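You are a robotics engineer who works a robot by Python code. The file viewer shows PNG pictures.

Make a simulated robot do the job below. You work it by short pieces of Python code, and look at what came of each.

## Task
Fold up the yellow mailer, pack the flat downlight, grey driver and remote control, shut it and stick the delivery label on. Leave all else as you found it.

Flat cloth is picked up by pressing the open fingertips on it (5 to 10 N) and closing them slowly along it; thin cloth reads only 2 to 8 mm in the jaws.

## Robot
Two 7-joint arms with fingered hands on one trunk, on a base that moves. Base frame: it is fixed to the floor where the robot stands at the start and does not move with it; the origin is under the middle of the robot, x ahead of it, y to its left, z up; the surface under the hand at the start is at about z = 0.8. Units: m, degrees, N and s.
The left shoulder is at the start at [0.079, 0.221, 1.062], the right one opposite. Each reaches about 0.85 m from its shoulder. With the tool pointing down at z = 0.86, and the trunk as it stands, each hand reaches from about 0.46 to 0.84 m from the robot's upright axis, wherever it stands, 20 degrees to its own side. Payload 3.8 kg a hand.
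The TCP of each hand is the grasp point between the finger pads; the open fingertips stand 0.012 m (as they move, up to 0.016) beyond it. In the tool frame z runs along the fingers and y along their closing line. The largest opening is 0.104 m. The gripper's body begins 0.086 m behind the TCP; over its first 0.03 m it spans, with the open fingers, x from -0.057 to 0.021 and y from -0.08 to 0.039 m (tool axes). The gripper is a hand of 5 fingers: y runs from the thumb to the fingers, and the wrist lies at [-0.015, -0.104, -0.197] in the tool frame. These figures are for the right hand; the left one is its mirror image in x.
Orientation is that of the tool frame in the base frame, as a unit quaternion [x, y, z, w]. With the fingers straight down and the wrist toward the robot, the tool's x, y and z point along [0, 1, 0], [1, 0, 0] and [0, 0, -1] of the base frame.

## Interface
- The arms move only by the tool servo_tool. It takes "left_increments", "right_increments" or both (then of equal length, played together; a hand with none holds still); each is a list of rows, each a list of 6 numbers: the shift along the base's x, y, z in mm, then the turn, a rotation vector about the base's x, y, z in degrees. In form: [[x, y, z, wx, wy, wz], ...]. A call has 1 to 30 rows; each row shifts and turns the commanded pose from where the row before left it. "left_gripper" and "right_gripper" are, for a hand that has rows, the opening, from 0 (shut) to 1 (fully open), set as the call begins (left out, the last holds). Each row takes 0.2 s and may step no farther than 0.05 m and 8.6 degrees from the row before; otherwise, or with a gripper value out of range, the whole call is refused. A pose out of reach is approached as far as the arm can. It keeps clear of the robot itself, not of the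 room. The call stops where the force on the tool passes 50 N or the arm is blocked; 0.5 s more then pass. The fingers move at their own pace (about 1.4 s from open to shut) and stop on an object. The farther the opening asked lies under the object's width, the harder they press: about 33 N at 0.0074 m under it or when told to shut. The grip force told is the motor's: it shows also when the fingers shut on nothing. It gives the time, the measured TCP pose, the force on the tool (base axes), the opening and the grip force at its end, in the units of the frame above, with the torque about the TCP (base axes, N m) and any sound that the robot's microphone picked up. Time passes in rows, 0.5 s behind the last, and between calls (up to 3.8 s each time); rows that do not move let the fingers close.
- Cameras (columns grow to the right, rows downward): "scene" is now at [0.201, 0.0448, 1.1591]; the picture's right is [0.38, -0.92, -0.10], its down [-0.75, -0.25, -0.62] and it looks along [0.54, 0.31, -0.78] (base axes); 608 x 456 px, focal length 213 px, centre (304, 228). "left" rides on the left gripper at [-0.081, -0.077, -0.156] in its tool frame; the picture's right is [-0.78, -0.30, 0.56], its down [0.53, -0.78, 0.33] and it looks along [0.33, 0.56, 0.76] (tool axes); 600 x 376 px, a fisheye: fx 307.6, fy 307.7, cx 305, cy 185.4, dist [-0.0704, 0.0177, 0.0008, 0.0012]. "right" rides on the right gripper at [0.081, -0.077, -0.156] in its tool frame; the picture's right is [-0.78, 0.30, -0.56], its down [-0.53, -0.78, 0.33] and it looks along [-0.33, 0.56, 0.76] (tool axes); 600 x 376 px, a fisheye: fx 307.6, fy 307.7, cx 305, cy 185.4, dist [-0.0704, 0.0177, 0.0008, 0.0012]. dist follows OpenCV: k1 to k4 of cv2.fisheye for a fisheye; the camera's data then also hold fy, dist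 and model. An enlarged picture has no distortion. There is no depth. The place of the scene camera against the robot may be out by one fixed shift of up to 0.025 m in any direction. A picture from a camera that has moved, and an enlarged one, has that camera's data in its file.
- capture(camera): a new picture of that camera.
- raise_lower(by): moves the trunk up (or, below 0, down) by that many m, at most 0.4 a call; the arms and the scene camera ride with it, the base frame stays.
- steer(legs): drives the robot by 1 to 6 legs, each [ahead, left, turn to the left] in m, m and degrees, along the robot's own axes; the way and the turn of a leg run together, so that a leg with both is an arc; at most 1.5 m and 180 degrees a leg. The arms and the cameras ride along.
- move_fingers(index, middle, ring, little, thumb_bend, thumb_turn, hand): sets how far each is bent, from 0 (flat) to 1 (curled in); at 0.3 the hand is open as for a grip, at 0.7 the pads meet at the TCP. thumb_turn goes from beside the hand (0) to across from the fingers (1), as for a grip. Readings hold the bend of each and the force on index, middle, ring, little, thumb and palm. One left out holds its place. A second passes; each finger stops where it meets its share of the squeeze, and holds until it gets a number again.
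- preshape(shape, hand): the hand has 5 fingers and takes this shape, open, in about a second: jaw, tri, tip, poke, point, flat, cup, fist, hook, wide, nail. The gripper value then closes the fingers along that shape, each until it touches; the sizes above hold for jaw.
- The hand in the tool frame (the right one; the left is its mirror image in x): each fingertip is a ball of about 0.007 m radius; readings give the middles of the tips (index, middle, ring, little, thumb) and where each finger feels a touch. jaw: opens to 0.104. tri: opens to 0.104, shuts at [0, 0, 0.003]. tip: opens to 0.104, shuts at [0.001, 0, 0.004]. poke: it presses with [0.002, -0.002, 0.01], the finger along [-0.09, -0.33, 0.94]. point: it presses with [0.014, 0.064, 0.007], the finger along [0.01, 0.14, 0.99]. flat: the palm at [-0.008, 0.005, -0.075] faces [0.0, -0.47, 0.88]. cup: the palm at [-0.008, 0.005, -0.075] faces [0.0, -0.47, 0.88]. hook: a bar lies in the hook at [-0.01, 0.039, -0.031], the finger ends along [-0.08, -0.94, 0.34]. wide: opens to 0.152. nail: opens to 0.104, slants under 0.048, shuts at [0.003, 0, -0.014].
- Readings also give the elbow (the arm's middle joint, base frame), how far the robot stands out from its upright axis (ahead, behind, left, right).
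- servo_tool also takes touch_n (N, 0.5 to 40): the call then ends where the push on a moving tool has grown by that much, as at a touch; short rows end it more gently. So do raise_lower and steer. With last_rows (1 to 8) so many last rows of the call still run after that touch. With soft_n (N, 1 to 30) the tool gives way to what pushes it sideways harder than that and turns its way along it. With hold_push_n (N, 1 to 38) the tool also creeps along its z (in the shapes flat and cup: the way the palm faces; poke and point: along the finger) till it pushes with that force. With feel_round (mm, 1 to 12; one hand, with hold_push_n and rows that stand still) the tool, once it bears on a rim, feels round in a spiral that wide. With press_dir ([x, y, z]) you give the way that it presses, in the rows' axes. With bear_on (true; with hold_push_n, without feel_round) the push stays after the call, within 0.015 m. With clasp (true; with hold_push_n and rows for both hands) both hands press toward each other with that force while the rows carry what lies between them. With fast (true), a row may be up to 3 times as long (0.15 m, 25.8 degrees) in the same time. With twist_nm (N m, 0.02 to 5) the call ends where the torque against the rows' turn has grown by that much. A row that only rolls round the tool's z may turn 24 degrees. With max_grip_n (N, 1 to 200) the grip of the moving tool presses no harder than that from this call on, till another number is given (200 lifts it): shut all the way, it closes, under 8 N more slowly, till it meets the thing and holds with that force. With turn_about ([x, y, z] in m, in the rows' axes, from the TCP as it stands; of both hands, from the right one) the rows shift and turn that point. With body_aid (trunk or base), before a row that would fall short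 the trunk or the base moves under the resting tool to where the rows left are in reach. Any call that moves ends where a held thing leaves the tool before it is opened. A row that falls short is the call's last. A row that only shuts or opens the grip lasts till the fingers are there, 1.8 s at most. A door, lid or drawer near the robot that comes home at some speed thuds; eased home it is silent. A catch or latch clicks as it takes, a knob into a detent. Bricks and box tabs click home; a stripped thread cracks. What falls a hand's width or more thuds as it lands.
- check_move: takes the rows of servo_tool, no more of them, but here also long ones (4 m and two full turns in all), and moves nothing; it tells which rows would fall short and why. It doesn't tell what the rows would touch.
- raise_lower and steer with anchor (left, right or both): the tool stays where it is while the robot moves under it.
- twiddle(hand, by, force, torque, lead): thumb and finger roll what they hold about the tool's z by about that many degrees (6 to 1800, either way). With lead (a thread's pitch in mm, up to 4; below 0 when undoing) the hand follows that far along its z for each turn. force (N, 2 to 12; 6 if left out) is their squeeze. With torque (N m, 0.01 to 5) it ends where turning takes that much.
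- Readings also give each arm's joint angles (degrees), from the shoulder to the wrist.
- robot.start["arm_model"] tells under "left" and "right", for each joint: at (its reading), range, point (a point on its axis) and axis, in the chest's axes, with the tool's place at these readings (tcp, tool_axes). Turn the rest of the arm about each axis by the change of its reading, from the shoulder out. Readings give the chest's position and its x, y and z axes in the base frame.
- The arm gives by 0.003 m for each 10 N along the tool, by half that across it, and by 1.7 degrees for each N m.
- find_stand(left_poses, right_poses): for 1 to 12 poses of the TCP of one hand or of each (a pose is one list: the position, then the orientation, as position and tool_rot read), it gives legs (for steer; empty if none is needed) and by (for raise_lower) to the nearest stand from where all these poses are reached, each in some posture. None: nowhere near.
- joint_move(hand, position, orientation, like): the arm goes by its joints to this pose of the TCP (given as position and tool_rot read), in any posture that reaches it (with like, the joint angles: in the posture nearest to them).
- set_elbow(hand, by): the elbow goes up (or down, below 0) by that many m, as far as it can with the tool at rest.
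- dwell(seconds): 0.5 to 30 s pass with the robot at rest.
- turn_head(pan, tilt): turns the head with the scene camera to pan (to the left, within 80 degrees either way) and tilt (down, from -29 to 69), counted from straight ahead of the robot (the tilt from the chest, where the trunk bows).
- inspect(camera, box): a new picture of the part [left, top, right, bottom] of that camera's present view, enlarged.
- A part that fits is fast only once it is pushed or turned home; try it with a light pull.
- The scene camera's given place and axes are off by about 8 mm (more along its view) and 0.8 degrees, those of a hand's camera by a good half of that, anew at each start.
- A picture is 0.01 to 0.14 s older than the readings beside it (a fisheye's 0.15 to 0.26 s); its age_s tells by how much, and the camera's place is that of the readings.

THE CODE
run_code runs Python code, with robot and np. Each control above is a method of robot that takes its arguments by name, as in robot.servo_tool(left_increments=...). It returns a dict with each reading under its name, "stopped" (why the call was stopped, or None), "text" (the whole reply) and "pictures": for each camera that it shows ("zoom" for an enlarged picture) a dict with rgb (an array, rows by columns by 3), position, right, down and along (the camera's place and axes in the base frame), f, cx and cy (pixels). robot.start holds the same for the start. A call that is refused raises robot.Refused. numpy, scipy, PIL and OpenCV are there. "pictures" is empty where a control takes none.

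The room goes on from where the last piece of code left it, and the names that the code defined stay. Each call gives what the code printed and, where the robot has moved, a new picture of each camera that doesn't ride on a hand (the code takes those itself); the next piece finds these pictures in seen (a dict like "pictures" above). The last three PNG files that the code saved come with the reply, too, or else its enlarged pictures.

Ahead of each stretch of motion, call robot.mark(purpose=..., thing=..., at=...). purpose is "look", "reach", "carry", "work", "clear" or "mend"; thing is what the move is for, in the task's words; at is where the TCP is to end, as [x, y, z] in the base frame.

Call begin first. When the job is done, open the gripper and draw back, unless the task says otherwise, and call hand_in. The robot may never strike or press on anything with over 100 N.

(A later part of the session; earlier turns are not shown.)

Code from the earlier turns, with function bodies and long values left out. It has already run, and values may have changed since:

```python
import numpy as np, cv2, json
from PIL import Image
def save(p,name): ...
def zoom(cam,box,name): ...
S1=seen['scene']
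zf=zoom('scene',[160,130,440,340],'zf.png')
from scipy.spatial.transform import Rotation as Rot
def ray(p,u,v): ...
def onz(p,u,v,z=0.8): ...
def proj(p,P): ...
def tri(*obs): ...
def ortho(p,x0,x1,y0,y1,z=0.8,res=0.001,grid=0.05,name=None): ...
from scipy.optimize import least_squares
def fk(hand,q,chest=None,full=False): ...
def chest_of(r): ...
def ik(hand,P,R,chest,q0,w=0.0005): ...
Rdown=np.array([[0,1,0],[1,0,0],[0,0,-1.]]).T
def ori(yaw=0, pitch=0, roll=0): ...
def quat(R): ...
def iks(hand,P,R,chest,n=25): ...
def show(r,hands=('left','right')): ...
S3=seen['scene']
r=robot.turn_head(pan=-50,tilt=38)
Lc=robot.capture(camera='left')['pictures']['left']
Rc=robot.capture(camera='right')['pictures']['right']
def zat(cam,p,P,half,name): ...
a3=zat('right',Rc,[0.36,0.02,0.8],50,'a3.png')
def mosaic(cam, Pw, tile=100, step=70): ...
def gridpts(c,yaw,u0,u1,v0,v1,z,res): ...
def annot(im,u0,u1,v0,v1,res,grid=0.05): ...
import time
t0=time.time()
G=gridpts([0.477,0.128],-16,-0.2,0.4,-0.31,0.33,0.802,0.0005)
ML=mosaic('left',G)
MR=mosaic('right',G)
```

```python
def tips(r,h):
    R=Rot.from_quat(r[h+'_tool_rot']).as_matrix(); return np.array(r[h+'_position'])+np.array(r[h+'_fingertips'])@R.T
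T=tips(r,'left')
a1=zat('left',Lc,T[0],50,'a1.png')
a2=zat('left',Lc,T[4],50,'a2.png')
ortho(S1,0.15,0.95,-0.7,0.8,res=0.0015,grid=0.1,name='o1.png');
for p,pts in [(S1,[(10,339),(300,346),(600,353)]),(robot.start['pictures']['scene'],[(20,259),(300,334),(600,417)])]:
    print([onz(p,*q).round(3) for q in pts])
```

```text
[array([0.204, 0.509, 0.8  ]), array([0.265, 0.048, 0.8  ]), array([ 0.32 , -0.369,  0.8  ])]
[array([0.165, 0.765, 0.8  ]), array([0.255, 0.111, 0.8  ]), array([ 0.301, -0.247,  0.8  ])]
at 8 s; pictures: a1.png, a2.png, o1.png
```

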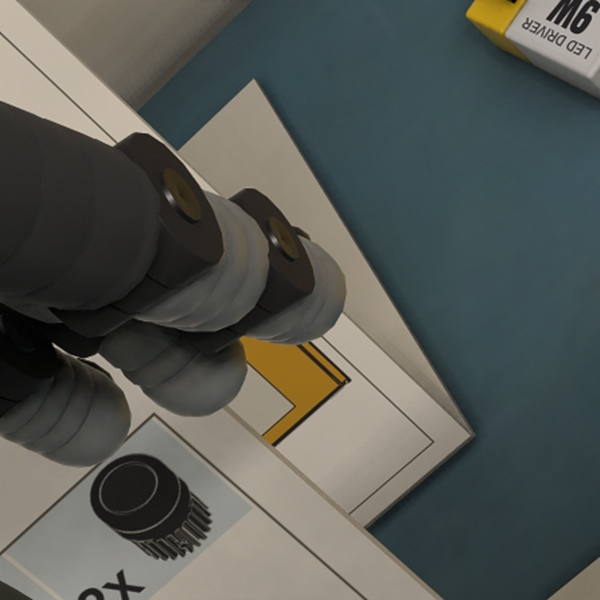

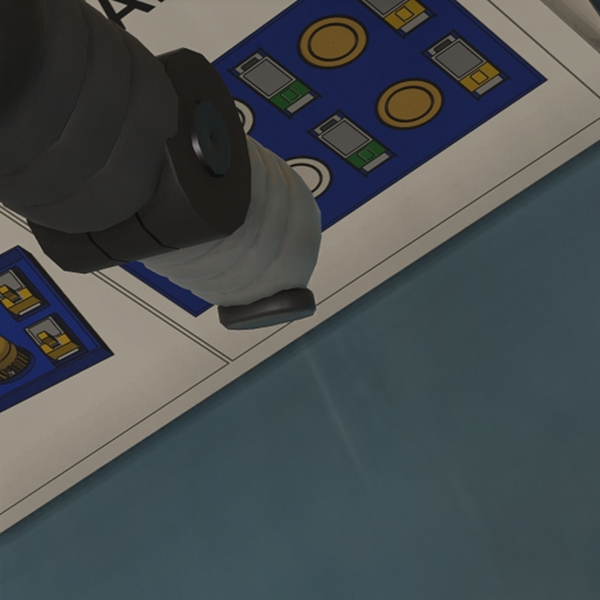

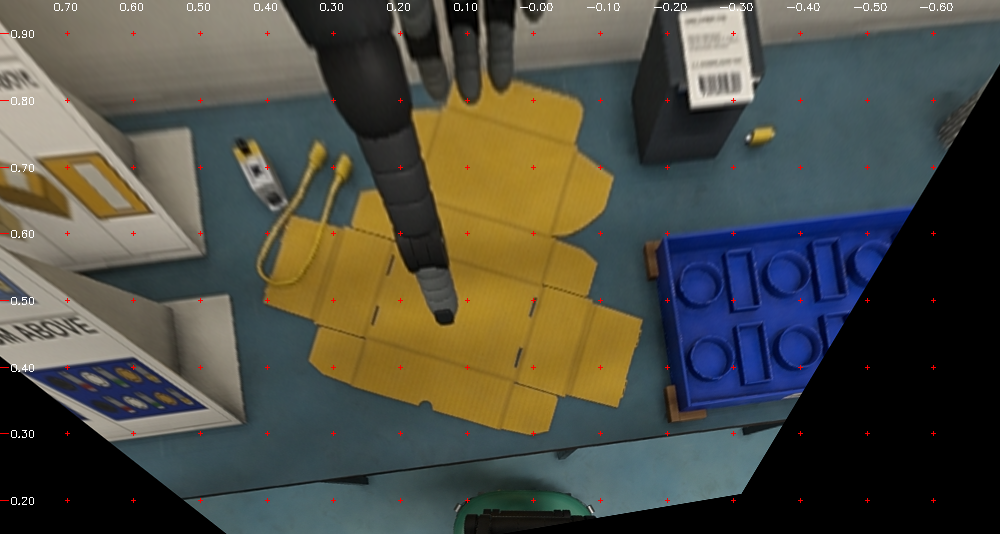

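```python
BY=7.5; BO=np.array([0.271,0.0,0.0])
def Rz(a): return Rot.from_euler('z',a,degrees=True).as_matrix()
def B(f,l,z): return BO+Rz(BY)@np.array([f,l,0])+np.array([0,0,z])
def toB(P): return (np.array(P)-BO)@Rz(BY)
def chest_at(f,l,dz,yaw=BY):
    s=-dz/0.2265; x=-0.0231+0.063*s; bow=1.26+12.8*s
    return B(f,l,1.2973+dz)+Rz(yaw)@np.array([x,0,0]), Rz(yaw)@Rot.from_euler('y',bow,degrees=True).as_matrix()
def at_tip(tip,R,off): return np.array(tip)-R@np.array(off)
QN={'right':np.array([20,35,-20,100,30,-50,30.]),'left':np.array([20,35,20,100,-30,-50,-30.])}
print(toB([0.477,0.128,0.8]))
for q in (r['left_joint angles'],): print(q)
tests=[('right','slide0',B(0.185,0.018,0.81),ori(BY+46.5)),('right','slide1',B(0.045,-0.005,0.81),ori(BY+70)),
('left','frontw0',at_tip(B(-0.085,0.125,0.78),ori(BY-15,40),[0,-0.06,0]),ori(BY-15,40)),
('left','frontw1',B(-0.01,0.125,0.85),ori(BY,-25)),
('right','back0',at_tip(B(0.2,0.0,0.81),ori(BY+70),[0,0.106,-0.02]),ori(BY+70)),
('right','roll',B(0.045,-0.03,0.92),ori(BY+90)),('right','roll2',B(0.045,-0.03,0.84),ori(BY+90)),
('right','flap',at_tip(B(-0.012,-0.09,0.785),ori(BY+20),[0,0.106,-0.02]),ori(BY+20)),
('left','hold',B(0.045,0.19,0.81),ori(BY-80)),('left','roll',B(0.045,0.1,0.92),ori(BY-90))]
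for f,dz in [(-0.42,-0.04),(-0.45,-0.07)]:
    c=chest_at(f,0.085,dz); print('stand',f,dz)
    for h,n,P,R in tests:
        q,e,a=ik(h,P,R,c,QN[h]); pts=fk(h,q,c,True)[2]
        print(h,n,q.round(0),round(e,3),round(a,1),'elbow',(toB(pts[3])-[f,0.085,0]).round(2),'wrist',(toB(pts[5])-[f,0.085,0]).round(2))
```

```text
[0.2209 0.1    0.8   ]
[-22.2, 44.3, 44.7, 135.8, 59.0, -89.5, 8.5]
stand -0.42 -0.04
right slide0 [ 44.  11. -35.  55.  48. -54. -32.] 0.0 0.0 elbow [ 0.23 -0.26  1.05] wrist [ 0.54 -0.15  1.01]
right slide1 [ 27.  29. -37.  89.  61. -64. -45.] 0.0 0.0 elbow [ 0.15 -0.35  1.02] wrist [ 0.44 -0.19  1.01]
left frontw0 [-32.  -5. -18. 110.  -7.  -0.  -7.] 0.0 0.0 elbow [-0.12  0.18  1.  ] wrist [0.18 0.1  0.9 ]
left frontw1 [  9. -23. -11. 100. -24. -97.   6.] 0.0 0.0 elbow [0.08 0.1  0.99] wrist [0.4  0.06 1.07]
right back0 [ 46.  15. -20.  41.  61. -70. -78.] 0.0 0.0 elbow [ 0.24 -0.29  1.07] wrist [ 0.56 -0.29  0.99]
right roll [ 35.  30. -30.  92.  73. -87. -58.] 0.0 0.0 elbow [ 0.19 -0.35  1.05] wrist [ 0.48 -0.22  1.12]
right roll2 [ 31.  27. -31.  84.  70. -80. -67.] 0.0 0.0 elbow [ 0.17 -0.34  1.03] wrist [ 0.48 -0.22  1.04]
right flap [-24.  52. -21. 123.  13. -40.  29.] 0.0 0.0 elbow [-0.03 -0.44  1.08] wrist [ 0.22 -0.26  0.96]
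left hold [ 19.  -2.   0.  84.  35. -92. -76.] 0.0 0.0 elbow [0.13 0.21 0.98] wrist [0.46 0.21 1.01]
left roll [  28.  -10.   -8.   89.   32. -105.  -68.] 0.0 0.0 elbow [0.17 0.17 1.01] wrist [0.48 0.12 1.12]
stand -0.45 -0.07
right slide0 [ 51.   9. -33.  52.  48. -57. -33.] 0.0 0.0 elbow [ 0.26 -0.25  1.04] wrist [ 0.57 -0.15  1.01]
right slide1 [ 32.  27. -35.  88.  62. -68. -44.] 0.0 0.0 elbow [ 0.18 -0.34  1.  ] wrist [ 0.47 -0.19  1.01]
left frontw0 [-28.  -6. -18. 114.  -9.  -7.  -6.] 0.0 0.0 elbow [-0.1   0.18  0.97] wrist [0.21 0.1  0.9 ]
left frontw1 [  17.  -23.  -10.   98.  -23. -101.    6.] 0.0 0.0 elbow [0.12 0.1  0.97] wrist [0.43 0.06 1.07]
right back0 [ 54.  13. -19.  36.  59. -72. -78.] 0.0 0.0 elbow [ 0.27 -0.28  1.06] wrist [ 0.59 -0.29  0.99]
right roll [ 42.  27. -28.  89.  73. -91. -58.] 0.0 0.0 elbow [ 0.22 -0.34  1.03] wrist [ 0.51 -0.22  1.12]
right roll2 [ 37.  25. -30.  81.  70. -84. -66.] 0.0 0.0 elbow [ 0.2  -0.33  1.01] wrist [ 0.51 -0.22  1.04]
right flap [-18.  55. -20. 126.  18. -45.  29.] 0.0 0.0 elbow [-0.01 -0.45  1.05] wrist [ 0.25 -0.26  0.96]
left hold [ 26.  -3.   1.  83.  33. -95. -75.] 0.0 0.0 elbow [0.17 0.21 0.96] wrist [0.49 0.21 1.01]
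left roll [  36.  -12.   -5.   85.   30. -108.  -68.] 0.0 0.0 elbow [0.21 0.16 0.99] wrist [0.51 0.12 1.12]
at 8 s; pictures: none, as the robot has not moved
```

```python
robot.mark(purpose='reach',thing='yellow mailer',at=[0.17,0.13,0.98])
r=robot.steer(legs=[[-0.174,0.035,7.5]]); show(r); print(r['robot x, y, heading'])
r=robot.raise_lower(by=-0.06); 
r=robot.turn_head(pan=0,tilt=42); show(r); print(r['robot x, y, heading'],r['chest position'],r['chest axes'],r['stands out'],r['head pan, tilt'])
ch=chest_of(r)
Ph=B(0.17,0.0,0.93); Rh=ori(BY+46.5)
q1,e,a=ik('right',Ph,Rh,ch,np.array([40,25,-35,70,50,-60,-30.])); print(q1,e,a)
q0=np.array(r['right_joint angles'])
for s in np.linspace(0,1,9):
    P,R_,pts=fk('right',q0+(q1-q0)*s,ch,True); print(toB(P).round(2),R_[:,2].round(2),toB(P+R_@[0.081,-0.077,-0.156]).round(2),toB(pts[3]).round(2))
```

```text
t 10.5 stopped: None
left pos [0.1078 0.464  1.0965] z [-0.  0. -1.] y [ 0.99  0.13 -0.  ] F [-0.1, -0.6, -0.5] w 0.1039 ff [0.1, 0.0, 0.0, 0.1, 0.0, 0.0] q [-22.1, 44.3, 44.8, 135.8, 59.0, -89.6, 8.5]
right pos [0.1736 0.1335 1.0361] z [ 0.  0. -1.] y [0.99 0.13 0.  ] F [-0.4, -0.5, -0.2] w 0.1034 ff [0.0, 0.1, 0.0, 0.0, 0.0, 0.0] q [91.9, 15.2, -101.5, 119.2, -130.7, 90.4, -72.4]
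[-0.1729, 0.024, 7.3]
t 13.3 stopped: None
left pos [0.1084 0.4648 1.0367] z [-0.  0. -1.] y [ 0.99  0.13 -0.  ] F [-0.4, -0.4, 0.0] w 0.1039 ff [0.1, 0.0, 0.1, 0.0, 0.0, 0.1] q [-16.6, 39.1, 45.3, 137.4, 57.2, -94.5, 5.2]
right pos [0.1735 0.1328 0.9768] z [ 0.  0. -1.] y [0.99 0.13 0.  ] F [-0.3, -0.2, 0.0] w 0.1034 ff [0.1, 0.0, 0.0, 0.0, 0.0, 0.0] q [99.9, 13.6, -105.4, 120.9, -126.8, 87.6, -67.8]
[-0.1726, 0.0239, 7.3] [-0.1875, 0.0221, 1.2384] [[0.9902, 0.1269, -0.059], [-0.1271, 0.9919, -0.0001], [0.0585, 0.0076, 0.9983]] [0.435, 0.336, 0.49, 0.346] [0.0, 42.0]
[ 50.8465  17.7211 -35.219   72.3564  50.649  -70.5901 -20.5958] 7.606246751950611e-08 4.302833928298644e-05
[-0.08  0.14  0.98] [-0. -0. -1.] [-0.16  0.23  1.13] [-0.12 -0.18  1.26]
[-0.15  0.23  0.99] [-0.52  0.34 -0.79] [-0.13  0.25  1.18] [-0.12 -0.18  1.23]
[-0.18  0.32  1.09] [-0.71  0.67 -0.22] [-0.07  0.24  1.23] [-0.12 -0.19  1.21]
[-0.12  0.35  1.22] [-0.42  0.81  0.41] [0.01 0.2  1.24] [-0.13 -0.19  1.18]
[0.02 0.31 1.31] [0.21 0.66 0.72] [0.07 0.15 1.22] [-0.14 -0.19  1.16]
[0.17 0.21 1.3 ] [0.81 0.32 0.49] [0.1  0.1  1.17] [-0.14 -0.2   1.13]
[0.27 0.1  1.19] [ 0.99 -0.01 -0.13] [0.09 0.07 1.12] [-0.16 -0.2   1.11]
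[0.26 0.03 1.04] [ 0.65 -0.13 -0.75] [0.07 0.04 1.09] [-0.17 -0.21  1.08]
[ 0.17 -0.    0.93] [-0.  0. -1.] [ 0.06 -0.    1.09] [-0.19 -0.21  1.06]
at 13 s; pictures: scene
```

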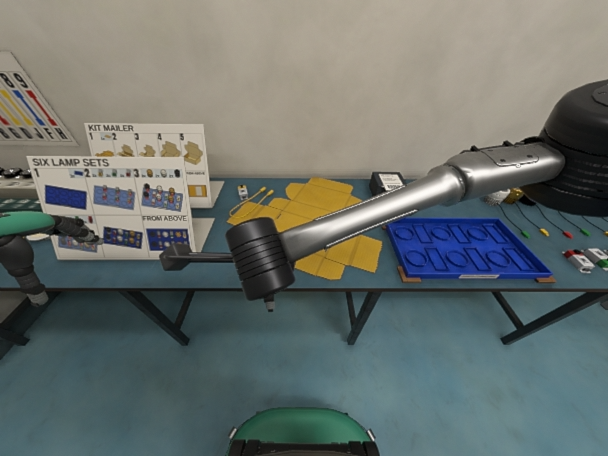

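```python
robot.mark(purpose='reach',thing='yellow mailer',at=Ph.tolist())
try:
    r=robot.joint_move(hand='right',position=Ph.tolist(),orientation=quat(Rh),like=q1.tolist()); show(r)
except robot.Refused as e: print('refused',e)
```

```text
t 17.8 stopped: None
left pos [0.1084 0.4646 1.0366] z [-0.  0. -1.] y [ 0.99  0.13 -0.  ] F [0.3, 0.6, 0.1] w 0.1039 ff [0.1, 0.0, 0.1, 0.0, 0.0, 0.1] q [-16.5, 39.1, 45.4, 137.4, 57.3, -94.5, 5.2]
right pos [0.4397 0.0219 0.9292] z [-0.  0. -1.] y [0.59 0.81 0.  ] F [0.4, 0.4, 0.1] w 0.1036 ff [0.1, 0.0, 0.0, 0.0, 0.0, 0.0] q [51.0, 18.3, -36.0, 72.8, 51.3, -70.2, -20.1]
at 18 s; pictures: scene
```

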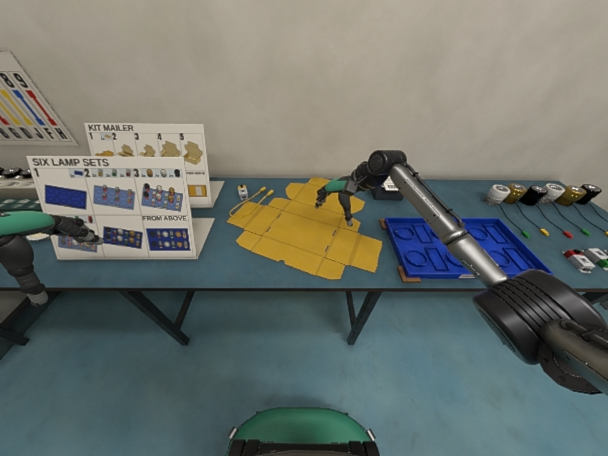

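```python
S4=seen['scene']; print({a:b for a,b in S4.items() if a!='rgb'})
z1=zoom('scene',[84,115,208,208],'z1.png')
z2=zoom('scene',[300,145,410,228],'z2.png')
print(proj(z2,tips(r,'right')))
Rc=robot.capture(camera='right')['pictures']['right']; save(Rc,'right.png')
```

```text
{'position': array([-0.0412,  0.0407,  1.3464]), 'right': array([ 0.1266, -0.992 ,  0.    ]), 'down': array([-0.7057, -0.0901, -0.7028]), 'along': array([ 0.6971,  0.0889, -0.7114]), 'f': 213.4, 'cx': 304.0, 'cy': 228.0, 'age_s': 0.029}
[[ 82.4219 334.0735]
 [ 99.8637 321.6496]
 [119.9915 303.6562]
 [142.7118 266.4839]
 [262.7703 428.4108]]
at 18 s; pictures: z1.png, z2.png, right.png
```

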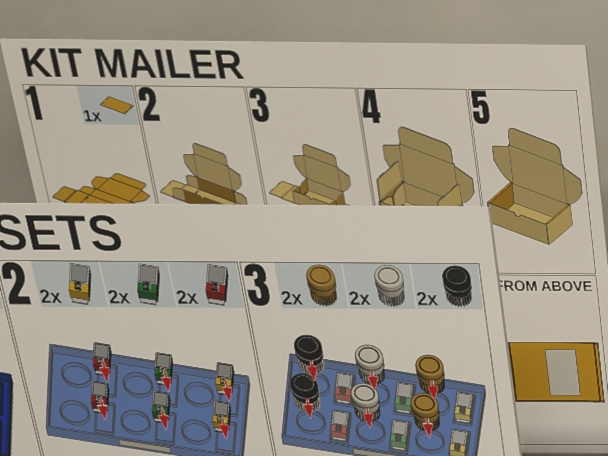

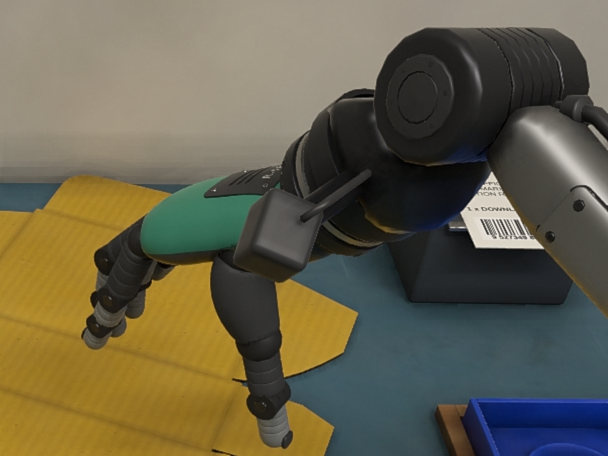

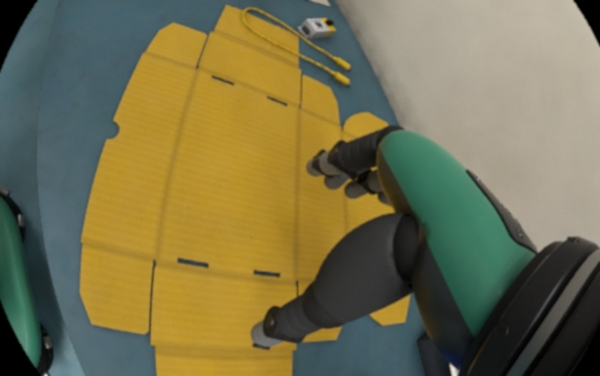

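```python
r0=r
MR2=mosaic('right',G,tile=200,step=140); MS=mosaic('scene',G,tile=100,step=80)
Image.fromarray(annot(MR2,-0.2,0.4,-0.31,0.33,0.0005)).save('ml.png')
Image.fromarray(annot(MS,-0.2,0.4,-0.31,0.33,0.0005)).save('mr.png')
R_a=dict(Rc)
```

```text
at 18 s; pictures: ml.png, mr.png
```

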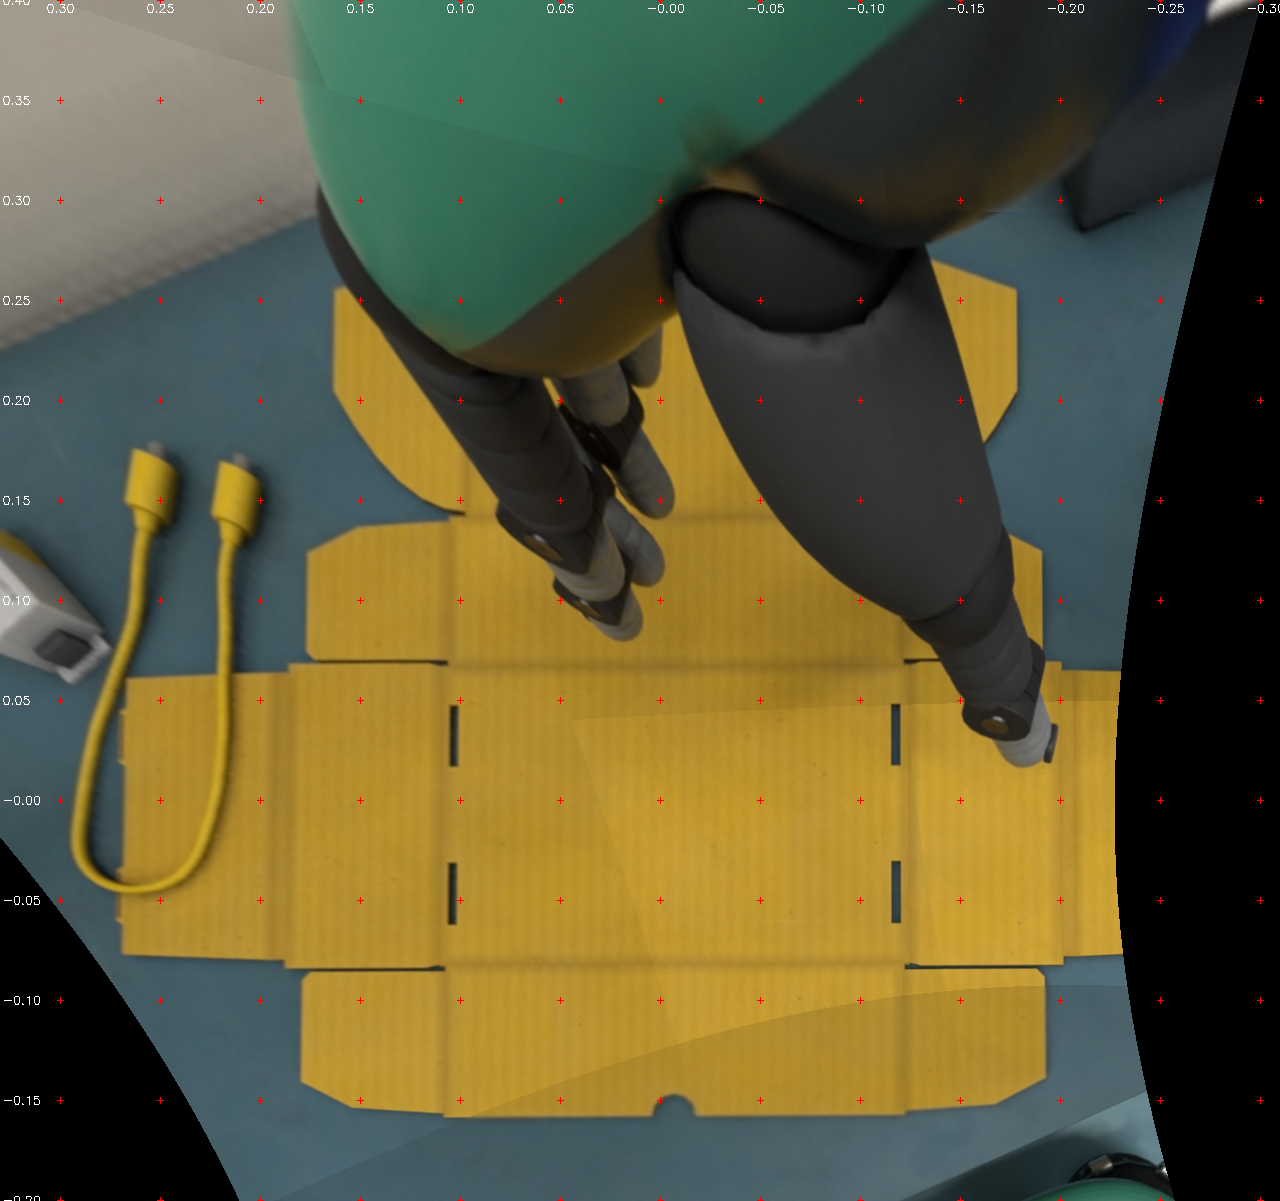

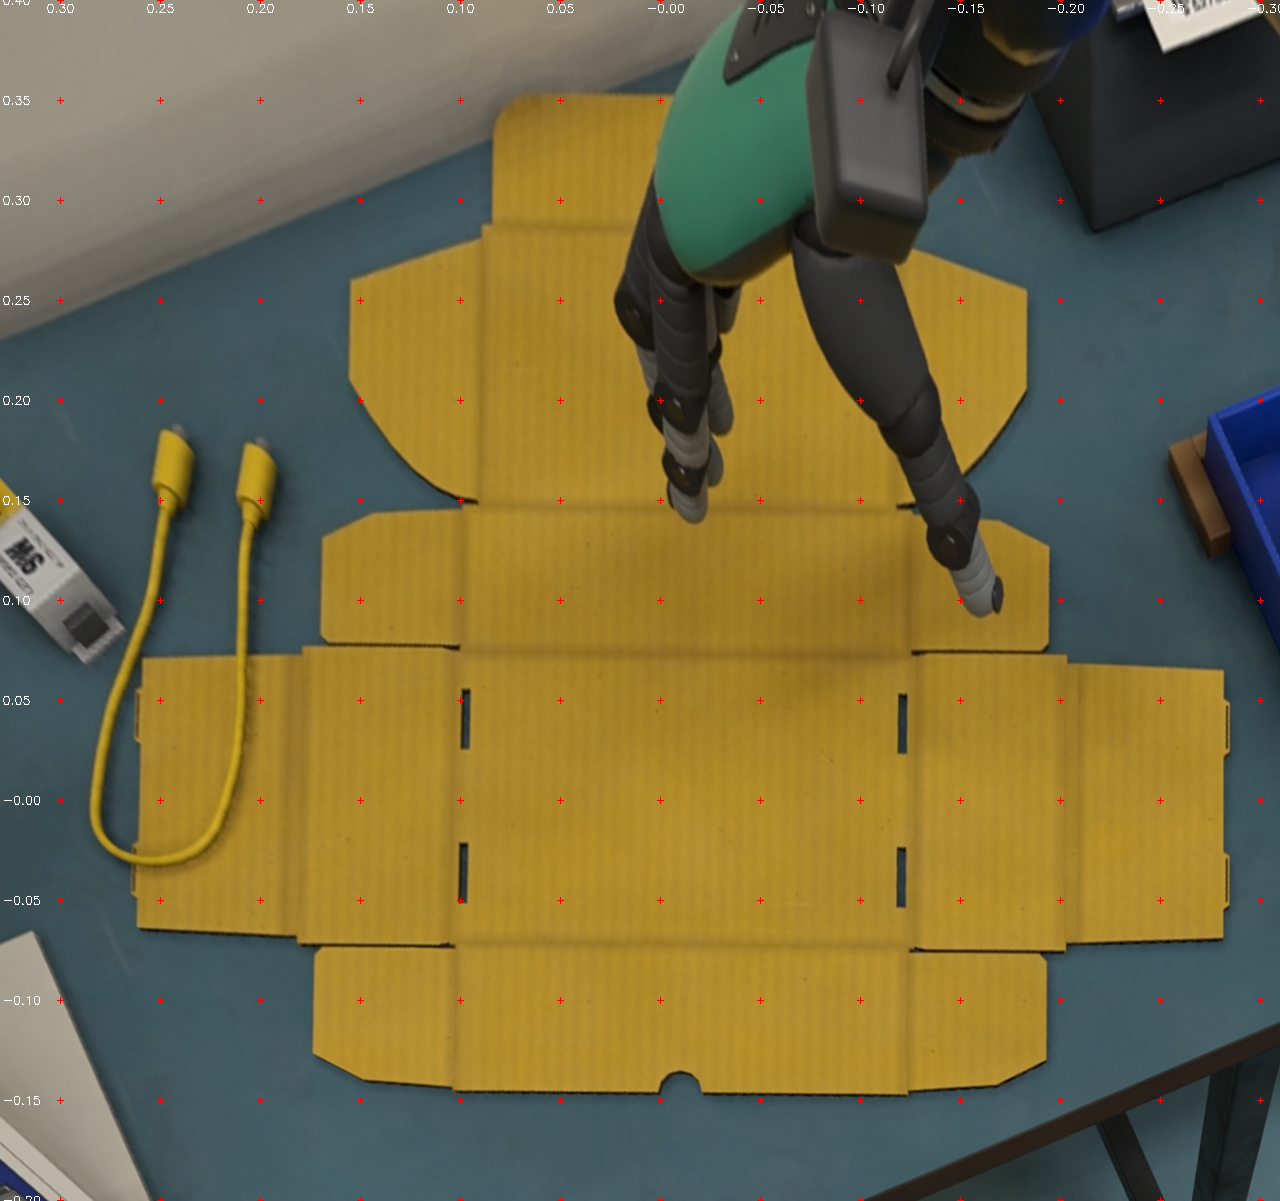

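```python
F={ 'sbl':[(440,726),(444.5,724),(453.5,736),(466,719),(201,155)],
'sfl':[(440,881),(445.5,883),(452.5,893.5),(463.5,873),(158,205)],
'sbr':[(871,728),(888,721),(895.5,735),(902.5,724),(392,220)],
'sfr':[(871.5,882),(888.5,880.5),(896,892),(901,877.5),(362,284)],
'fwl':[(433,1097),(440,1105),(444,1117),(453,1089),(76,293)],
'fwr':[(880,1098),(898,1103),(906,1114),(908,1094),(310,406)],
'ilf':[(120,937),(119,944),(121,954),(137,927),(19,177)],
'ilb':[(120,668),(117,666),(126,679),(143,658),None],
'irf':[None,None,None,(1223,937),(555,396)],
'irb':[(1187,673),None,None,(1224,670),(575,255)],
'dlf':[(318,284),(317,267),(334,290),(351,279),None],
'dln':[(318,384),(317,372),(333,390),(349,380),None],
'drf':[(989,290),None,(1017,289),(1027,290),(503,100)],
'drn':[(989,390),None,(1017,391),(1027,388),(497,127)],
'ebr':[(1014,549),(1036,533),(1042,551),(1049,546),(490,177)],
'ebl':[(295,545),(295,537),(307,551),(322,537),None],
'orb':[(1031,658),(1055,647),(1061,661),(1067,655),None],
'efr':[None,(1038,1066),(1046,1078),(1046,1060),None],
'efl':[(295,1062),(298,1067),(301,1081),(313,1053),(34,250)],
'lfl':[(447,227),(450,205),None,(482,225),None]}
def camR(p): return np.array([p['right'],p['down'],p['along']],float).T
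Rt0=Rot.from_quat(r0['right_tool_rot']).as_matrix()
RcamR_tool=Rt0.T@camR(R_a)
views=[('left',np.array(Lc['position']),camR(Lc)),('right',np.array(a3['position']),Rdown@RcamR_tool),('right',np.array(R_a['position']),camR(R_a)),('scene',np.array(S4['position']),camR(S4)),('scene',np.array(S1['position']),camR(S1))]
def mpt(x,y):
    u=0.4-y*0.0005; v=0.33-x*0.0005; a=np.radians(-16)
    return np.array([0.477+u*np.cos(a)-v*np.sin(a),0.128+u*np.sin(a)+v*np.cos(a),0.802])
obs=[]; names=list(F)
for k,n in enumerate(names):
    for i,xy in enumerate(F[n]):
        if xy is None: continue
        d=(mpt(*xy)-views[i][1]) if i<4 else ray(zf,xy[0]+.5,xy[1]+.5)[1]
        obs.append((k,i,d/np.linalg.norm(d),0.0007 if i<4 else 0.0012))
Tt=tips(r0,'right')
tipobs=[(Tt[0],3,ray(z2,95,337)[1]),(Tt[4],3,ray(z2,273,434)[1]),(Tt[0],2,mpt(620,619)-views[2][1]),(Tt[4],2,mpt(1024,741)-views[2][1])]
ci={'left':0,'right':1,'scene':2}
def resid(x):
    cal=x[:18].reshape(3,6); z=x[18]; XY=x[19:].reshape(-1,2); out=[]
    def one(X,i,d,s):
        c,o,R=views[i]; k=cal[ci[c]]; d=d/np.linalg.norm(d)
        o2=o+R@k[:3]; d2=R@Rot.from_rotvec(k[3:]).as_matrix()@R.T@d
        w=X-o2; return (w-d2*(w@d2))/s
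    for k,i,d,s in obs: out.append(one(np.r_[XY[k],z],i,d,s))
    for X,i,d in tipobs: out.append(one(X,i,d,0.001))
    out.append((cal/np.array([[.004]*3+[.007]*3]*2+[[.012]*3+[.012]*3])).ravel())
    return np.concatenate(out)
x0=np.r_[np.zeros(18),0.802,np.array([mpt(*next(p for p in F[n] if p))[:2] for n in names]).ravel()]
s=least_squares(resid,x0); cal=s.x[:18].reshape(3,6); print(cal[:,:3],np.degrees(cal[:,3:]),s.x[18],np.sqrt(np.mean(s.fun**2)))
XY=dict(zip(names,s.x[19:].reshape(-1,2)))
c0=(XY['sbl']+XY['sfl']+XY['sbr']+XY['sfr'])/4; dv=XY['ilb']-XY['irb']+XY['fwl']-XY['fwr']; yaw0=np.degrees(np.arctan2(-dv[0],dv[1])); print(c0,yaw0)
for n in names: print(n,(np.r_[XY[n]-c0,0]@Rz(yaw0))[:2])
print(np.round(s.fun[len(obs)*3:len(obs)*3+12],1))
```

```text
[[ 0.005   0.0019 -0.0085]
 [ 0.004  -0.0017  0.0017]
 [-0.0054  0.0089 -0.0037]] [[ 0.1855  0.4739 -0.9005]
 [-0.5283  0.2219 -0.7288]
 [ 0.7743  0.2335 -1.2401]] 0.8064021013641214 0.7236921824948372
[0.4719 0.1181] -15.317965894514025
sbl [0.0388 0.1087]
sfl [-0.039  0.109]
sbr [ 0.0392 -0.109 ]
sfr [-0.039  -0.1086]
fwl [-0.148   0.1129]
fwr [-0.1487 -0.1124]
ilf [-0.0679  0.2686]
ilb [0.0673 0.2679]
irf [-0.0678 -0.2696]
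irb [ 0.068  -0.2704]
dlf [0.2618 0.1683]
dln [0.2109 0.1687]
drf [ 0.263  -0.1708]
drn [ 0.2119 -0.171 ]
ebr [ 0.1315 -0.1827]
ebl [0.1302 0.1806]
orb [ 0.0757 -0.1917]
efr [-0.1315 -0.182 ]
efl [-0.1299  0.1819]
lfl [0.2922 0.1036]
[-0.1  3.2  0.   0.6  3.   0.   0.2  2.   0.9  0.3  3.1 -0.6]
at 18 s; pictures: none, as the robot has not moved
```

```python
CAL={'left':cal[0].copy(),'right':cal[1].copy(),'scene':cal[2].copy()}
PAR={}
def _fix(p,cam,Rp):
    k=CAL[cam]; D=Rp@Rot.from_rotvec(k[3:]).as_matrix()@Rp.T; q=dict(p)
    q['raw']={a:p[a] for a in ('position','right','down','along')}; q['Rp']=Rp; q['cam']=cam
    q['position']=np.array(p['position'])+Rp@k[:3]
    for a in ('right','down','along'): q[a]=D@np.array(p[a])
    return q
def cap(cam,name=None):
    p=robot.capture(camera=cam)['pictures'][cam]; PAR[cam]=camR(p)
    if name: save(p,name)
    return _fix(p,cam,PAR[cam])
def zoom(cam,box,name=None):
    p=robot.inspect(camera=cam,box=[int(b) for b in box])['pictures']['zoom']
    if name: save(p,name)
    return _fix(p,cam,PAR[cam])
def look(cam,P,half=50,name=None):
    p=cap(cam); u,v=proj(p,P)[0]; H,W=p['rgb'].shape[:2]; hw=half; hh=half*(0.75 if cam=='scene' else 1); hh=min(hh,H/2)
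    l=np.clip(u-hw,0,W-2*hw); t=np.clip(v-hh,0,H-2*hh)
    return zoom(cam,[l,t,l+2*hw,t+2*hh],name)
def pose(h,rr=None):
    rr=rr or ST['r']; return np.array(rr[h+'_position'],float),Rot.from_quat(rr[h+'_tool_rot']).as_matrix()
ST={'r':r0}
def seg(P0,R0,P1,R1,step=0.03,ang=6.0,n=None):
    rv=Rot.from_matrix(R1@R0.T).as_rotvec(); d=np.array(P1)-P0
    n=n or max(1,int(np.ceil(np.linalg.norm(d)/step-1e-6)),int(np.ceil(np.degrees(np.linalg.norm(rv))/ang-1e-6)))
    return [list(d*1000/n)+list(np.degrees(rv)/n)]*n
def rows_to(h,wps,step=0.03,ang=6.0,start=None):
    P,R=start or pose(h); rows=[]
    for w in wps:
        P1=np.array(w[0],float); R1=R if w[1] is None else w[1]
        rows+=seg(P,R,P1,R1,step,ang,w[2] if len(w)>2 else None); P,R=P1,R1
    return [[float(x) for x in rw] for rw in rows]
def upd(r,quiet=False,hands=('left','right')):
    ST['r']=r
    if not quiet: show(r,hands)
    return r
def show(r,hands=('left','right')):
    print('t',r['t'],'stopped:',r['stopped'])
    for h in hands:
        R=Rz(BY).T@Rot.from_quat(r[h+'_tool_rot']).as_matrix()
        print(' ',h,'B',toB(r[h+'_position']),'z',R[:,2].round(2),'y',R[:,1].round(2),'F',(np.array(r[h+'_force'])@Rz(BY)).round(1),'w',r[h+'_width'],'ff',r[h+'_finger forces'],'q',np.round(r[h+'_joint angles']).astype(int).tolist())
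    known=('t:','left_','right_','trunk travel','robot x','stands out','chest ','head pan')
    for l in r['text'].split('\n'):
        if not l.startswith(known): print('  >',l)
def go(h,wps,step=0.03,ang=6.0,grip=None,quiet=False,pad=0,**kw):
    rows=rows_to(h,wps,step,ang)+[[0.]*6]*pad
    if grip is not None: kw[h+'_gripper']=grip
    return upd(robot.servo_tool(**{h+'_increments':rows},**kw),quiet,(h,))
def chk(h,wps,step=0.05,ang=8.0):
    rows=rows_to(h,wps,10,1000)
    print(robot.check_move(**{h+'_increments':rows})['text'])
def BX(c,yaw,u,v,z): return np.r_[c[:2],0]+Rz(yaw)@np.array([u,v,0])+np.array([0,0,z])
Rs=ori(yaw0+75,-0.7); Ps=BX(c0,yaw0,0.005,-0.09,0.83)
robot.mark(purpose='reach',thing='yellow mailer',at=[Ps[0],Ps[1],0.813])
chk('right',[(Ps,Rs),(Ps-[0,0,0.03],None),(B(0.05,-0.005,0.812),ori(BY+75))])
r=go('right',[(Ps,Rs)],step=0.025)
r=go('right',[(Ps-[0,0,0.025],None)],step=0.003,touch_n=4)
print(tips(r,'right'))
```

```text
every row is in reach
right fingertips at the last pose, as now bent (base frame): [[0.323, 0.06, 0.81], [0.34, 0.059, 0.809], [0.357, 0.058, 0.813], [0.371, 0.053, 0.832], [0.313, -0.057, 0.811]]
t 19.3 stopped: None
  right B [0.1843 0.0064 0.8298] z [-0.01 -0.01 -1.  ] y [ 0.62  0.79 -0.02] F [ 0.2 -0.1 -0.5] w 0.1036 ff [0.1, 0.1, 0.0, 0.0, 0.0, 0.0] q [52, 11, -37, 50, 55, -59, -39]
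  > right joints allow a turn about the tool's z of: [110.0, -20.0]
t 21.4 stopped: stopped in row 8 (right hand): the force on the tool changed by as much as was asked; the commanded pose now lies on the row's line, as far along as the tool got
  right B [0.1856 0.0061 0.8147] z [-0.   -0.01 -1.  ] y [ 0.62  0.79 -0.01] F [ 0.2 -0.3  2.1] w 0.1035 ff [0.0, 1.6, 0.0, 0.1, 0.0, 0.0] q [51, 10, -37, 48, 56, -57, -41]
  > right joints allow a turn about the tool's z of: [110.0, -20.0]
  > stopped in row 8 (right hand): the force on the tool changed by as much as was asked; the commanded pose now lies on the row's line, as far along as the tool got
[[ 0.4792  0.0837  0.8118]
 [ 0.494   0.0763  0.8104]
 [ 0.5089  0.0674  0.8135]
 [ 0.52    0.0575  0.8334]
 [ 0.4244 -0.021   0.8128]]
at 21 s; pictures: scene
```

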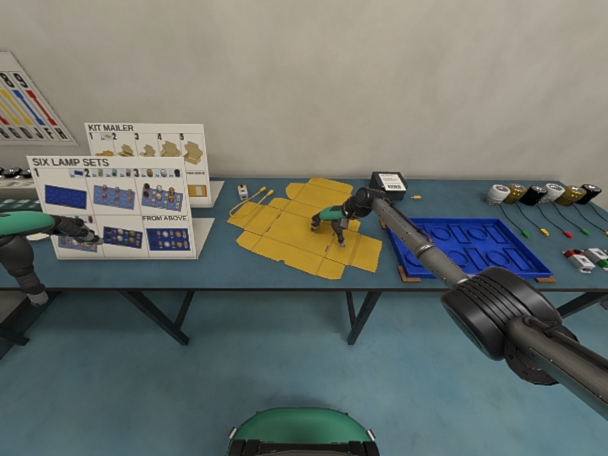

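```python
s=least_squares(lambda x:np.r_[resid(x),(x[18]-0.8032)/0.0004],s.x); cal=s.x[:18].reshape(3,6); print(cal[:,:3],np.degrees(cal[:,3:]),s.x[18],np.sqrt(np.mean(s.fun**2)))
CAL={'left':cal[0].copy(),'right':cal[1].copy(),'scene':cal[2].copy()}
XY=dict(zip(names,s.x[19:].reshape(-1,2)))
c0=(XY['sbl']+XY['sfl']+XY['sbr']+XY['sfr'])/4; dv=XY['ilb']-XY['irb']+XY['fwl']-XY['fwr']; yaw0=np.degrees(np.arctan2(-dv[0],dv[1])); print(c0,yaw0,toB(np.r_[c0,0]))
print({n:(np.r_[XY[n]-c0,0]@Rz(yaw0))[:2].round(4).tolist() for n in names})
from scipy.ndimage import map_coordinates
def mosaic(cam,Pw,tile=100,step=80):
    base=cap(cam)
    Hh,Ww=base['rgb'].shape[:2]; sh=Pw.shape[:2]; P=Pw.reshape(-1,3)
    uv=proj(base,P); out=np.zeros((len(P),3),np.uint8)
    ok=(uv[:,0]>0)&(uv[:,0]<Ww)&(uv[:,1]>0)&(uv[:,1]<Hh)
    tw=tile; th=tile if cam!='scene' else int(tile*0.75)
    sx=step; sy=int(step*th/tw); u0,v0=uv[ok].min(0)
    ii=((uv[:,0]-u0)//sx).astype(int); jj=((uv[:,1]-v0)//sy).astype(int)
    for i,j in sorted(set(zip(ii[ok],jj[ok]))):
        m=ok&(ii==i)&(jj==j)
        l=int(np.clip(u0+(i+.5)*sx-tw/2,0,Ww-tw)); t=int(np.clip(v0+(j+.5)*sy-th/2,0,Hh-th))
        try: z=zoom(cam,[l,t,l+tw,t+th])
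        except Exception as e: continue
        w=proj(z,P[m])
        for c in range(3): out[m,c]=map_coordinates(z['rgb'][...,c],[w[:,1]-.5,w[:,0]-.5],order=1,mode='nearest')
    return out.reshape(sh+(3,))
def top(cam,f0,f1,l0,l1,z=0.803,res=0.00075,name='top.png',tile=150,grid=0.05):
    M=mosaic(cam,gridpts(BO,BY,f0,f1,l0,l1,z,res),tile,int(tile*(0.9 if cam=='scene' else 0.7)))
    Image.fromarray(annot(M,f0,f1,l0,l1,res,grid)).save(name); return M
M_start=top('scene',-0.08,0.58,-0.35,0.5,z=0.801)
```

```text
[[ 0.0052  0.0028 -0.0073]
 [ 0.0038 -0.001   0.0032]
 [-0.0049  0.0096 -0.0035]] [[ 0.0982  0.4948 -0.9735]
 [-0.483   0.0852 -0.805 ]
 [ 0.7124  0.1776 -1.3346]] 0.8036679917820334 0.7449900407164963
[0.4723 0.1184] -15.184742593065218 [0.2151 0.0911 0.    ]
{'sbl': [0.0389, 0.109], 'sfl': [-0.0391, 0.1093], 'sbr': [0.0393, -0.1093], 'sfr': [-0.0391, -0.109], 'fwl': [-0.1485, 0.1134], 'fwr': [-0.1492, -0.1127], 'ilf': [-0.068, 0.2694], 'ilb': [0.0675, 0.2685], 'irf': [-0.0679, -0.2704], 'irb': [0.0682, -0.2713], 'dlf': [0.2622, 0.1685], 'dln': [0.2113, 0.1689], 'drf': [0.2636, -0.1714], 'drn': [0.2124, -0.1715], 'ebr': [0.1318, -0.1833], 'ebl': [0.1305, 0.181], 'orb': [0.0759, -0.1922], 'efr': [-0.1319, -0.1825], 'efl': [-0.1302, 0.1825], 'lfl': [0.2927, 0.1037]}
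at 21 s; pictures: top.png
```

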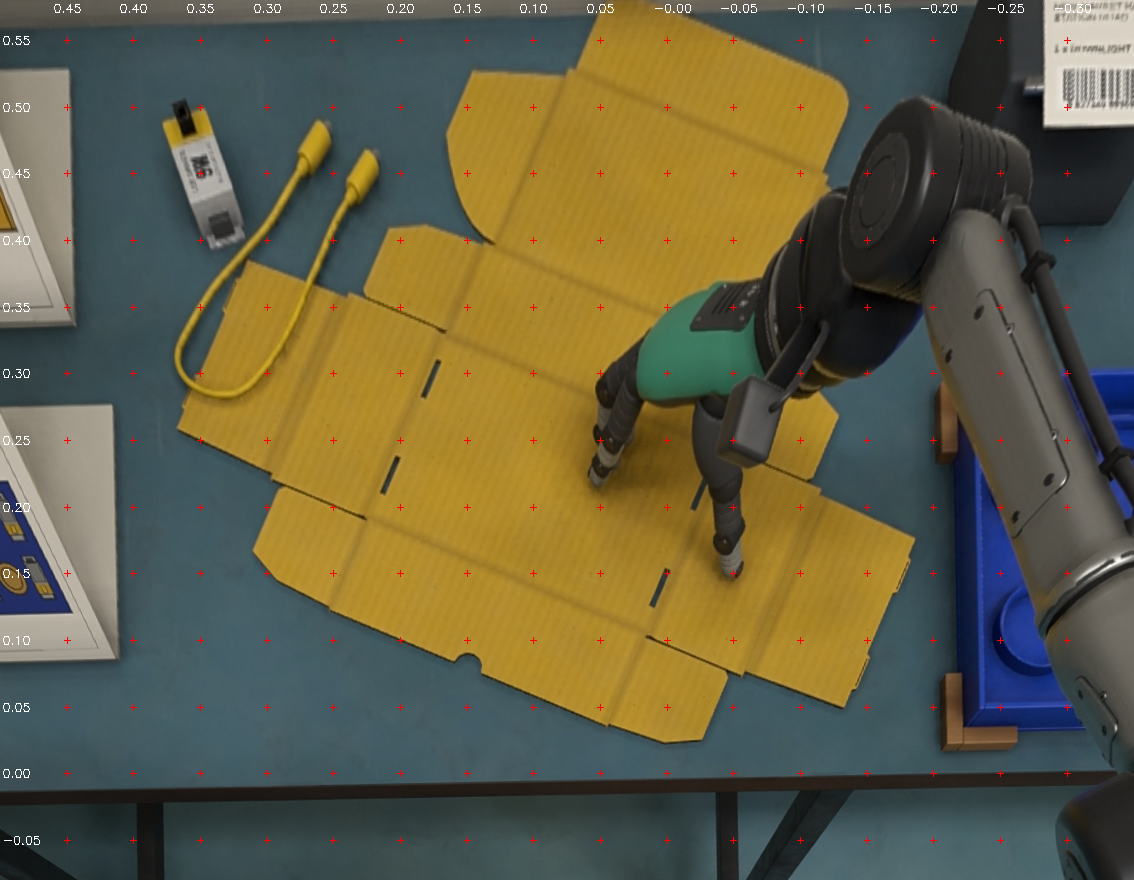

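```python
CABLE0=[B(0.465,0.263,0.806),B(0.445,0.228,0.806),B(0.283,0.33,0.805),B(0.315,0.367,0.805)]
BO=B(-0.0045,0,0); BY=8.55
P,R=pose('right')
R=Rot.from_rotvec(R[:,0]*np.radians(-1.2)).as_matrix()@R
print((P+np.array(ST['r']['right_fingertips'])@R.T)[:,2])
cT=B(0.045,0.083,0); off=(P-np.r_[c0,0])@Rz(yaw0); Rrel=Rz(yaw0).T@R
def slide_pose(s):
    c=np.r_[c0,0]*(1-s)+cT*s; y=yaw0+(BY-yaw0)*s
    return c+Rz(y)@off, Rz(y)@Rrel
print(toB(slide_pose(1)[0]))
```

```text
[0.813  0.8116 0.8148 0.8346 0.8116]
[ 0.0506 -0.0067  0.8147]
at 21 s; pictures: none, as the robot has not moved
```

```python
robot.mark(purpose='carry',thing='yellow mailer',at=slide_pose(1)[0].tolist())
wps=[(slide_pose(0)[0],slide_pose(0)[1],4)]+[(*slide_pose(s),1) for s in np.linspace(0,0.25,6)[1:]]
r=go('right',wps,hold_push_n=8)
top('scene',-0.05,0.55,-0.25,0.45,z=0.802,tile=200,res=0.001);
print([toB(c).round(3) for c in CABLE0])
```

```text
t 23.8 stopped: None
  right B [ 0.1568 -0.0003  0.8127] z [ 0.02  0.01 -1.  ] y [0.55 0.84 0.02] F [3.  1.  7.8] w 0.1035 ff [0.0, 6.8, 0.0, 0.0, 1.2, 0.0] q [45, 15, -36, 60, 58, -60, -44]
  > right joints allow a turn about the tool's z of: [130.0, -30.0]
[array([0.474, 0.254, 0.806]), array([0.454, 0.22 , 0.806]), array([0.293, 0.325, 0.805]), array([0.326, 0.361, 0.805])]
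at 24 s; pictures: scene, top.png
```

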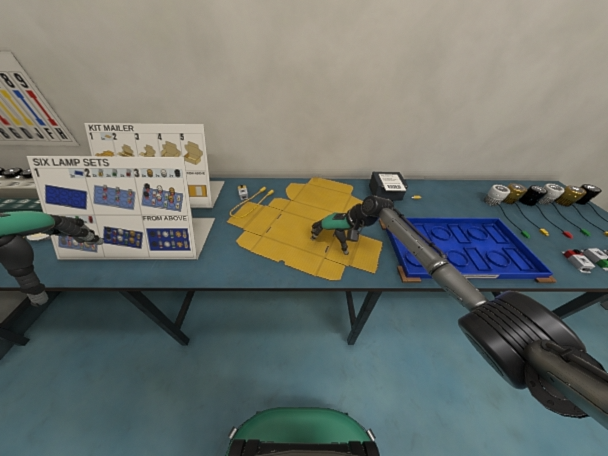

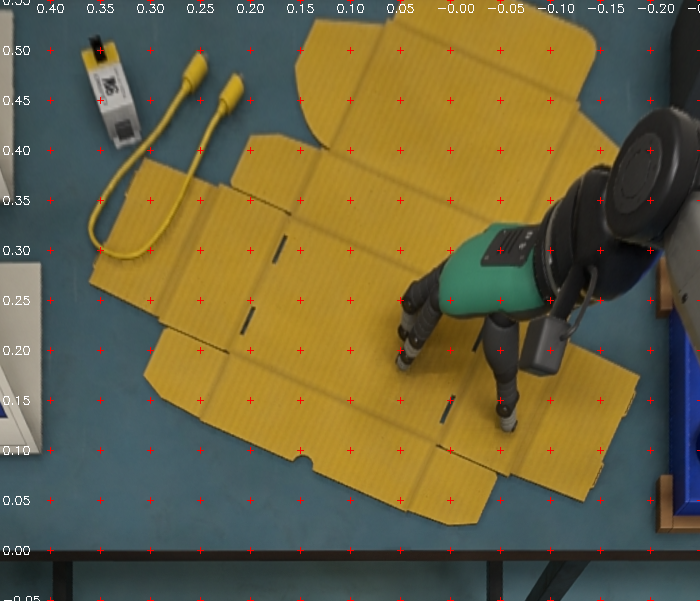

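```python
T=tips(r,'right'); print(T, r['right_bend'], r['right_ft_torque']); print([k for k in r.keys()])
look('right',T[0],50,'a1.png'); look('right',T[4],50,'a2.png'); look('scene',pose('right')[0],35,'a3.png');
```

```text
[[ 0.4409  0.0782  0.8113]
 [ 0.4576  0.0722  0.8107]
 [ 0.4721  0.065   0.8133]
 [ 0.4838  0.0559  0.8333]
 [ 0.3968 -0.0327  0.8102]] [0.3, 0.3, 0.3, 0.3, 0.29, 0.97] [0.29, -0.22, -0.03]
['stopped', 'text', 't', 'left_position', 'left_tool_rot', 'left_force', 'left_ft_torque', 'left_width', 'left_finger_force', 'left_shape', 'left_bend', 'left_finger forces', 'left_fingertips', 'left_joint angles', 'left_elbow', 'right_position', 'right_tool_rot', 'right_force', 'right_ft_torque', 'right_width', 'right_finger_force', 'right_shape', 'right_bend', 'right_finger forces', 'right_fingertips', 'right_touch', 'right_joint angles', 'right_elbow', "right joints allow a turn about the tool's z of", 'trunk travel left (down, up)', 'robot x, y, heading', 'stands out', 'chest position', 'chest axes', 'head pan, tilt', 'pictures']
at 24 s; pictures: a1.png, a2.png, a3.png
```

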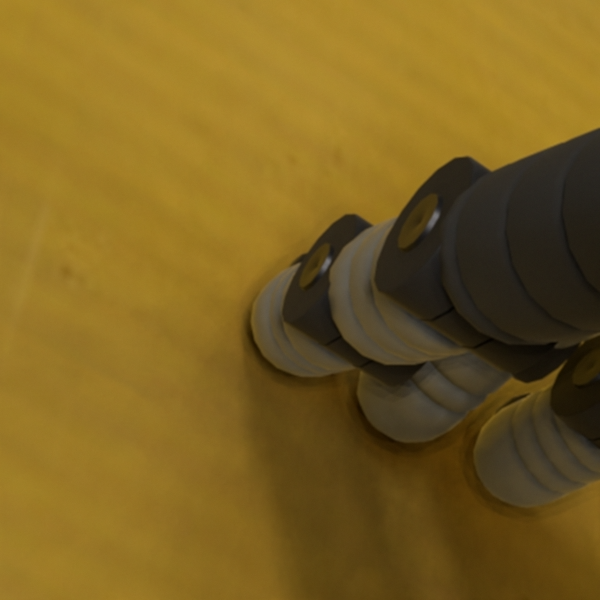

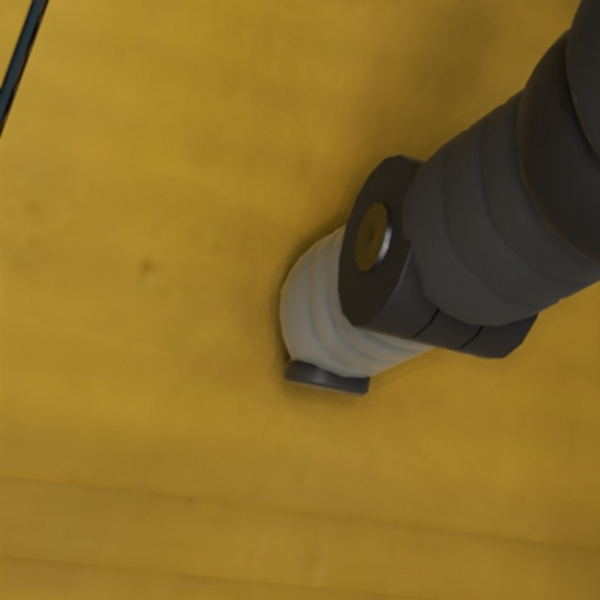

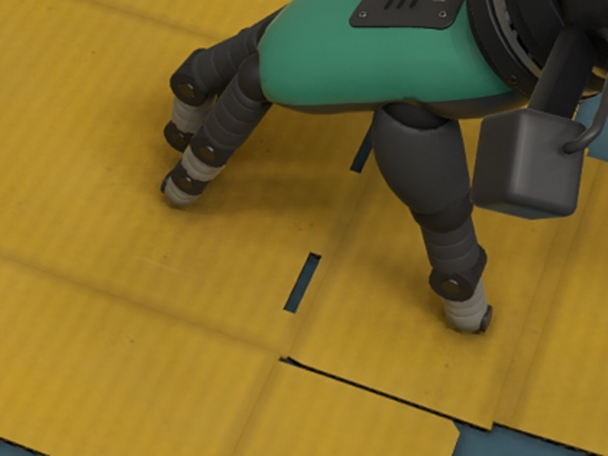

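```python
print(r['text'])
```

```text
t: 23.8
left_position: [0.1069, 0.4646, 1.036]
left_tool_rot: [0.66, 0.751, 0.0, -0.001]
left_force: [-0.4, -0.3, -0.7]
left_ft_torque: [0.01, 0.03, 0.04]
left_width: 0.1039
left_finger_force: 0.0
left_shape: jaw
left_bend: [0.3, 0.3, 0.3, 0.3, 0.3, 0.97]
left_finger forces: [0.0, 0.0, 0.1, 0.1, 0.0, 0.0]
left_fingertips: [[-0.0064, 0.0579, 0.0031], [0.011, 0.0583, 0.0041], [0.0278, 0.0596, 0.0007], [0.043, 0.0567, -0.0187], [-0.0004, -0.0594, 0.002]]
left_joint angles: [-16.6, 39.1, 45.3, 137.4, 57.3, -94.5, 5.2]
left_elbow: [-0.2544, 0.4359, 1.0286]
right_position: [0.4216, 0.0224, 0.8127]
right_tool_rot: [0.213, 0.977, 0.009, 0.007]
right_force: [2.8, 1.4, 7.8]
right_ft_torque: [0.29, -0.22, -0.03]
right_width: 0.1035
right_finger_force: 0.1
right_shape: jaw
right_bend: [0.3, 0.3, 0.3, 0.3, 0.29, 0.97]
right_finger forces: [0.0, 6.8, 0.0, 0.0, 1.2, 0.0]
right_fingertips: [[0.0057, 0.0587, 0.0026], [-0.012, 0.0602, 0.0034], [-0.0282, 0.0598, 0.0009], [-0.0428, 0.0568, -0.019], [-0.0004, -0.0605, 0.0013]]
right_touch: [-, [-0.0078, 0.0634, 0.0111], -, -, [-0.0003, -0.0605, 0.0075]]
right_joint angles: [44.6, 15.1, -36.3, 59.7, 58.3, -59.6, -44.0]
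right_elbow: [0.0926, -0.2243, 1.0364]
right joints allow a turn about the tool's z of: [130.0, -30.0]
trunk travel left (down, up): [-0.309, 0.148]
robot x, y, heading: [-0.1726, 0.0239, 7.3]
stands out: [0.667, 0.336, 0.49, 0.356]
chest position: [-0.1881, 0.022, 1.2381]
chest axes: [[0.9902, 0.1269, -0.0586], [-0.1272, 0.9919, -0.0001], [0.0581, 0.0076, 0.9983]]
head pan, tilt: [0.0, 42.0]
at 24 s; pictures: none, as the robot has not moved
```

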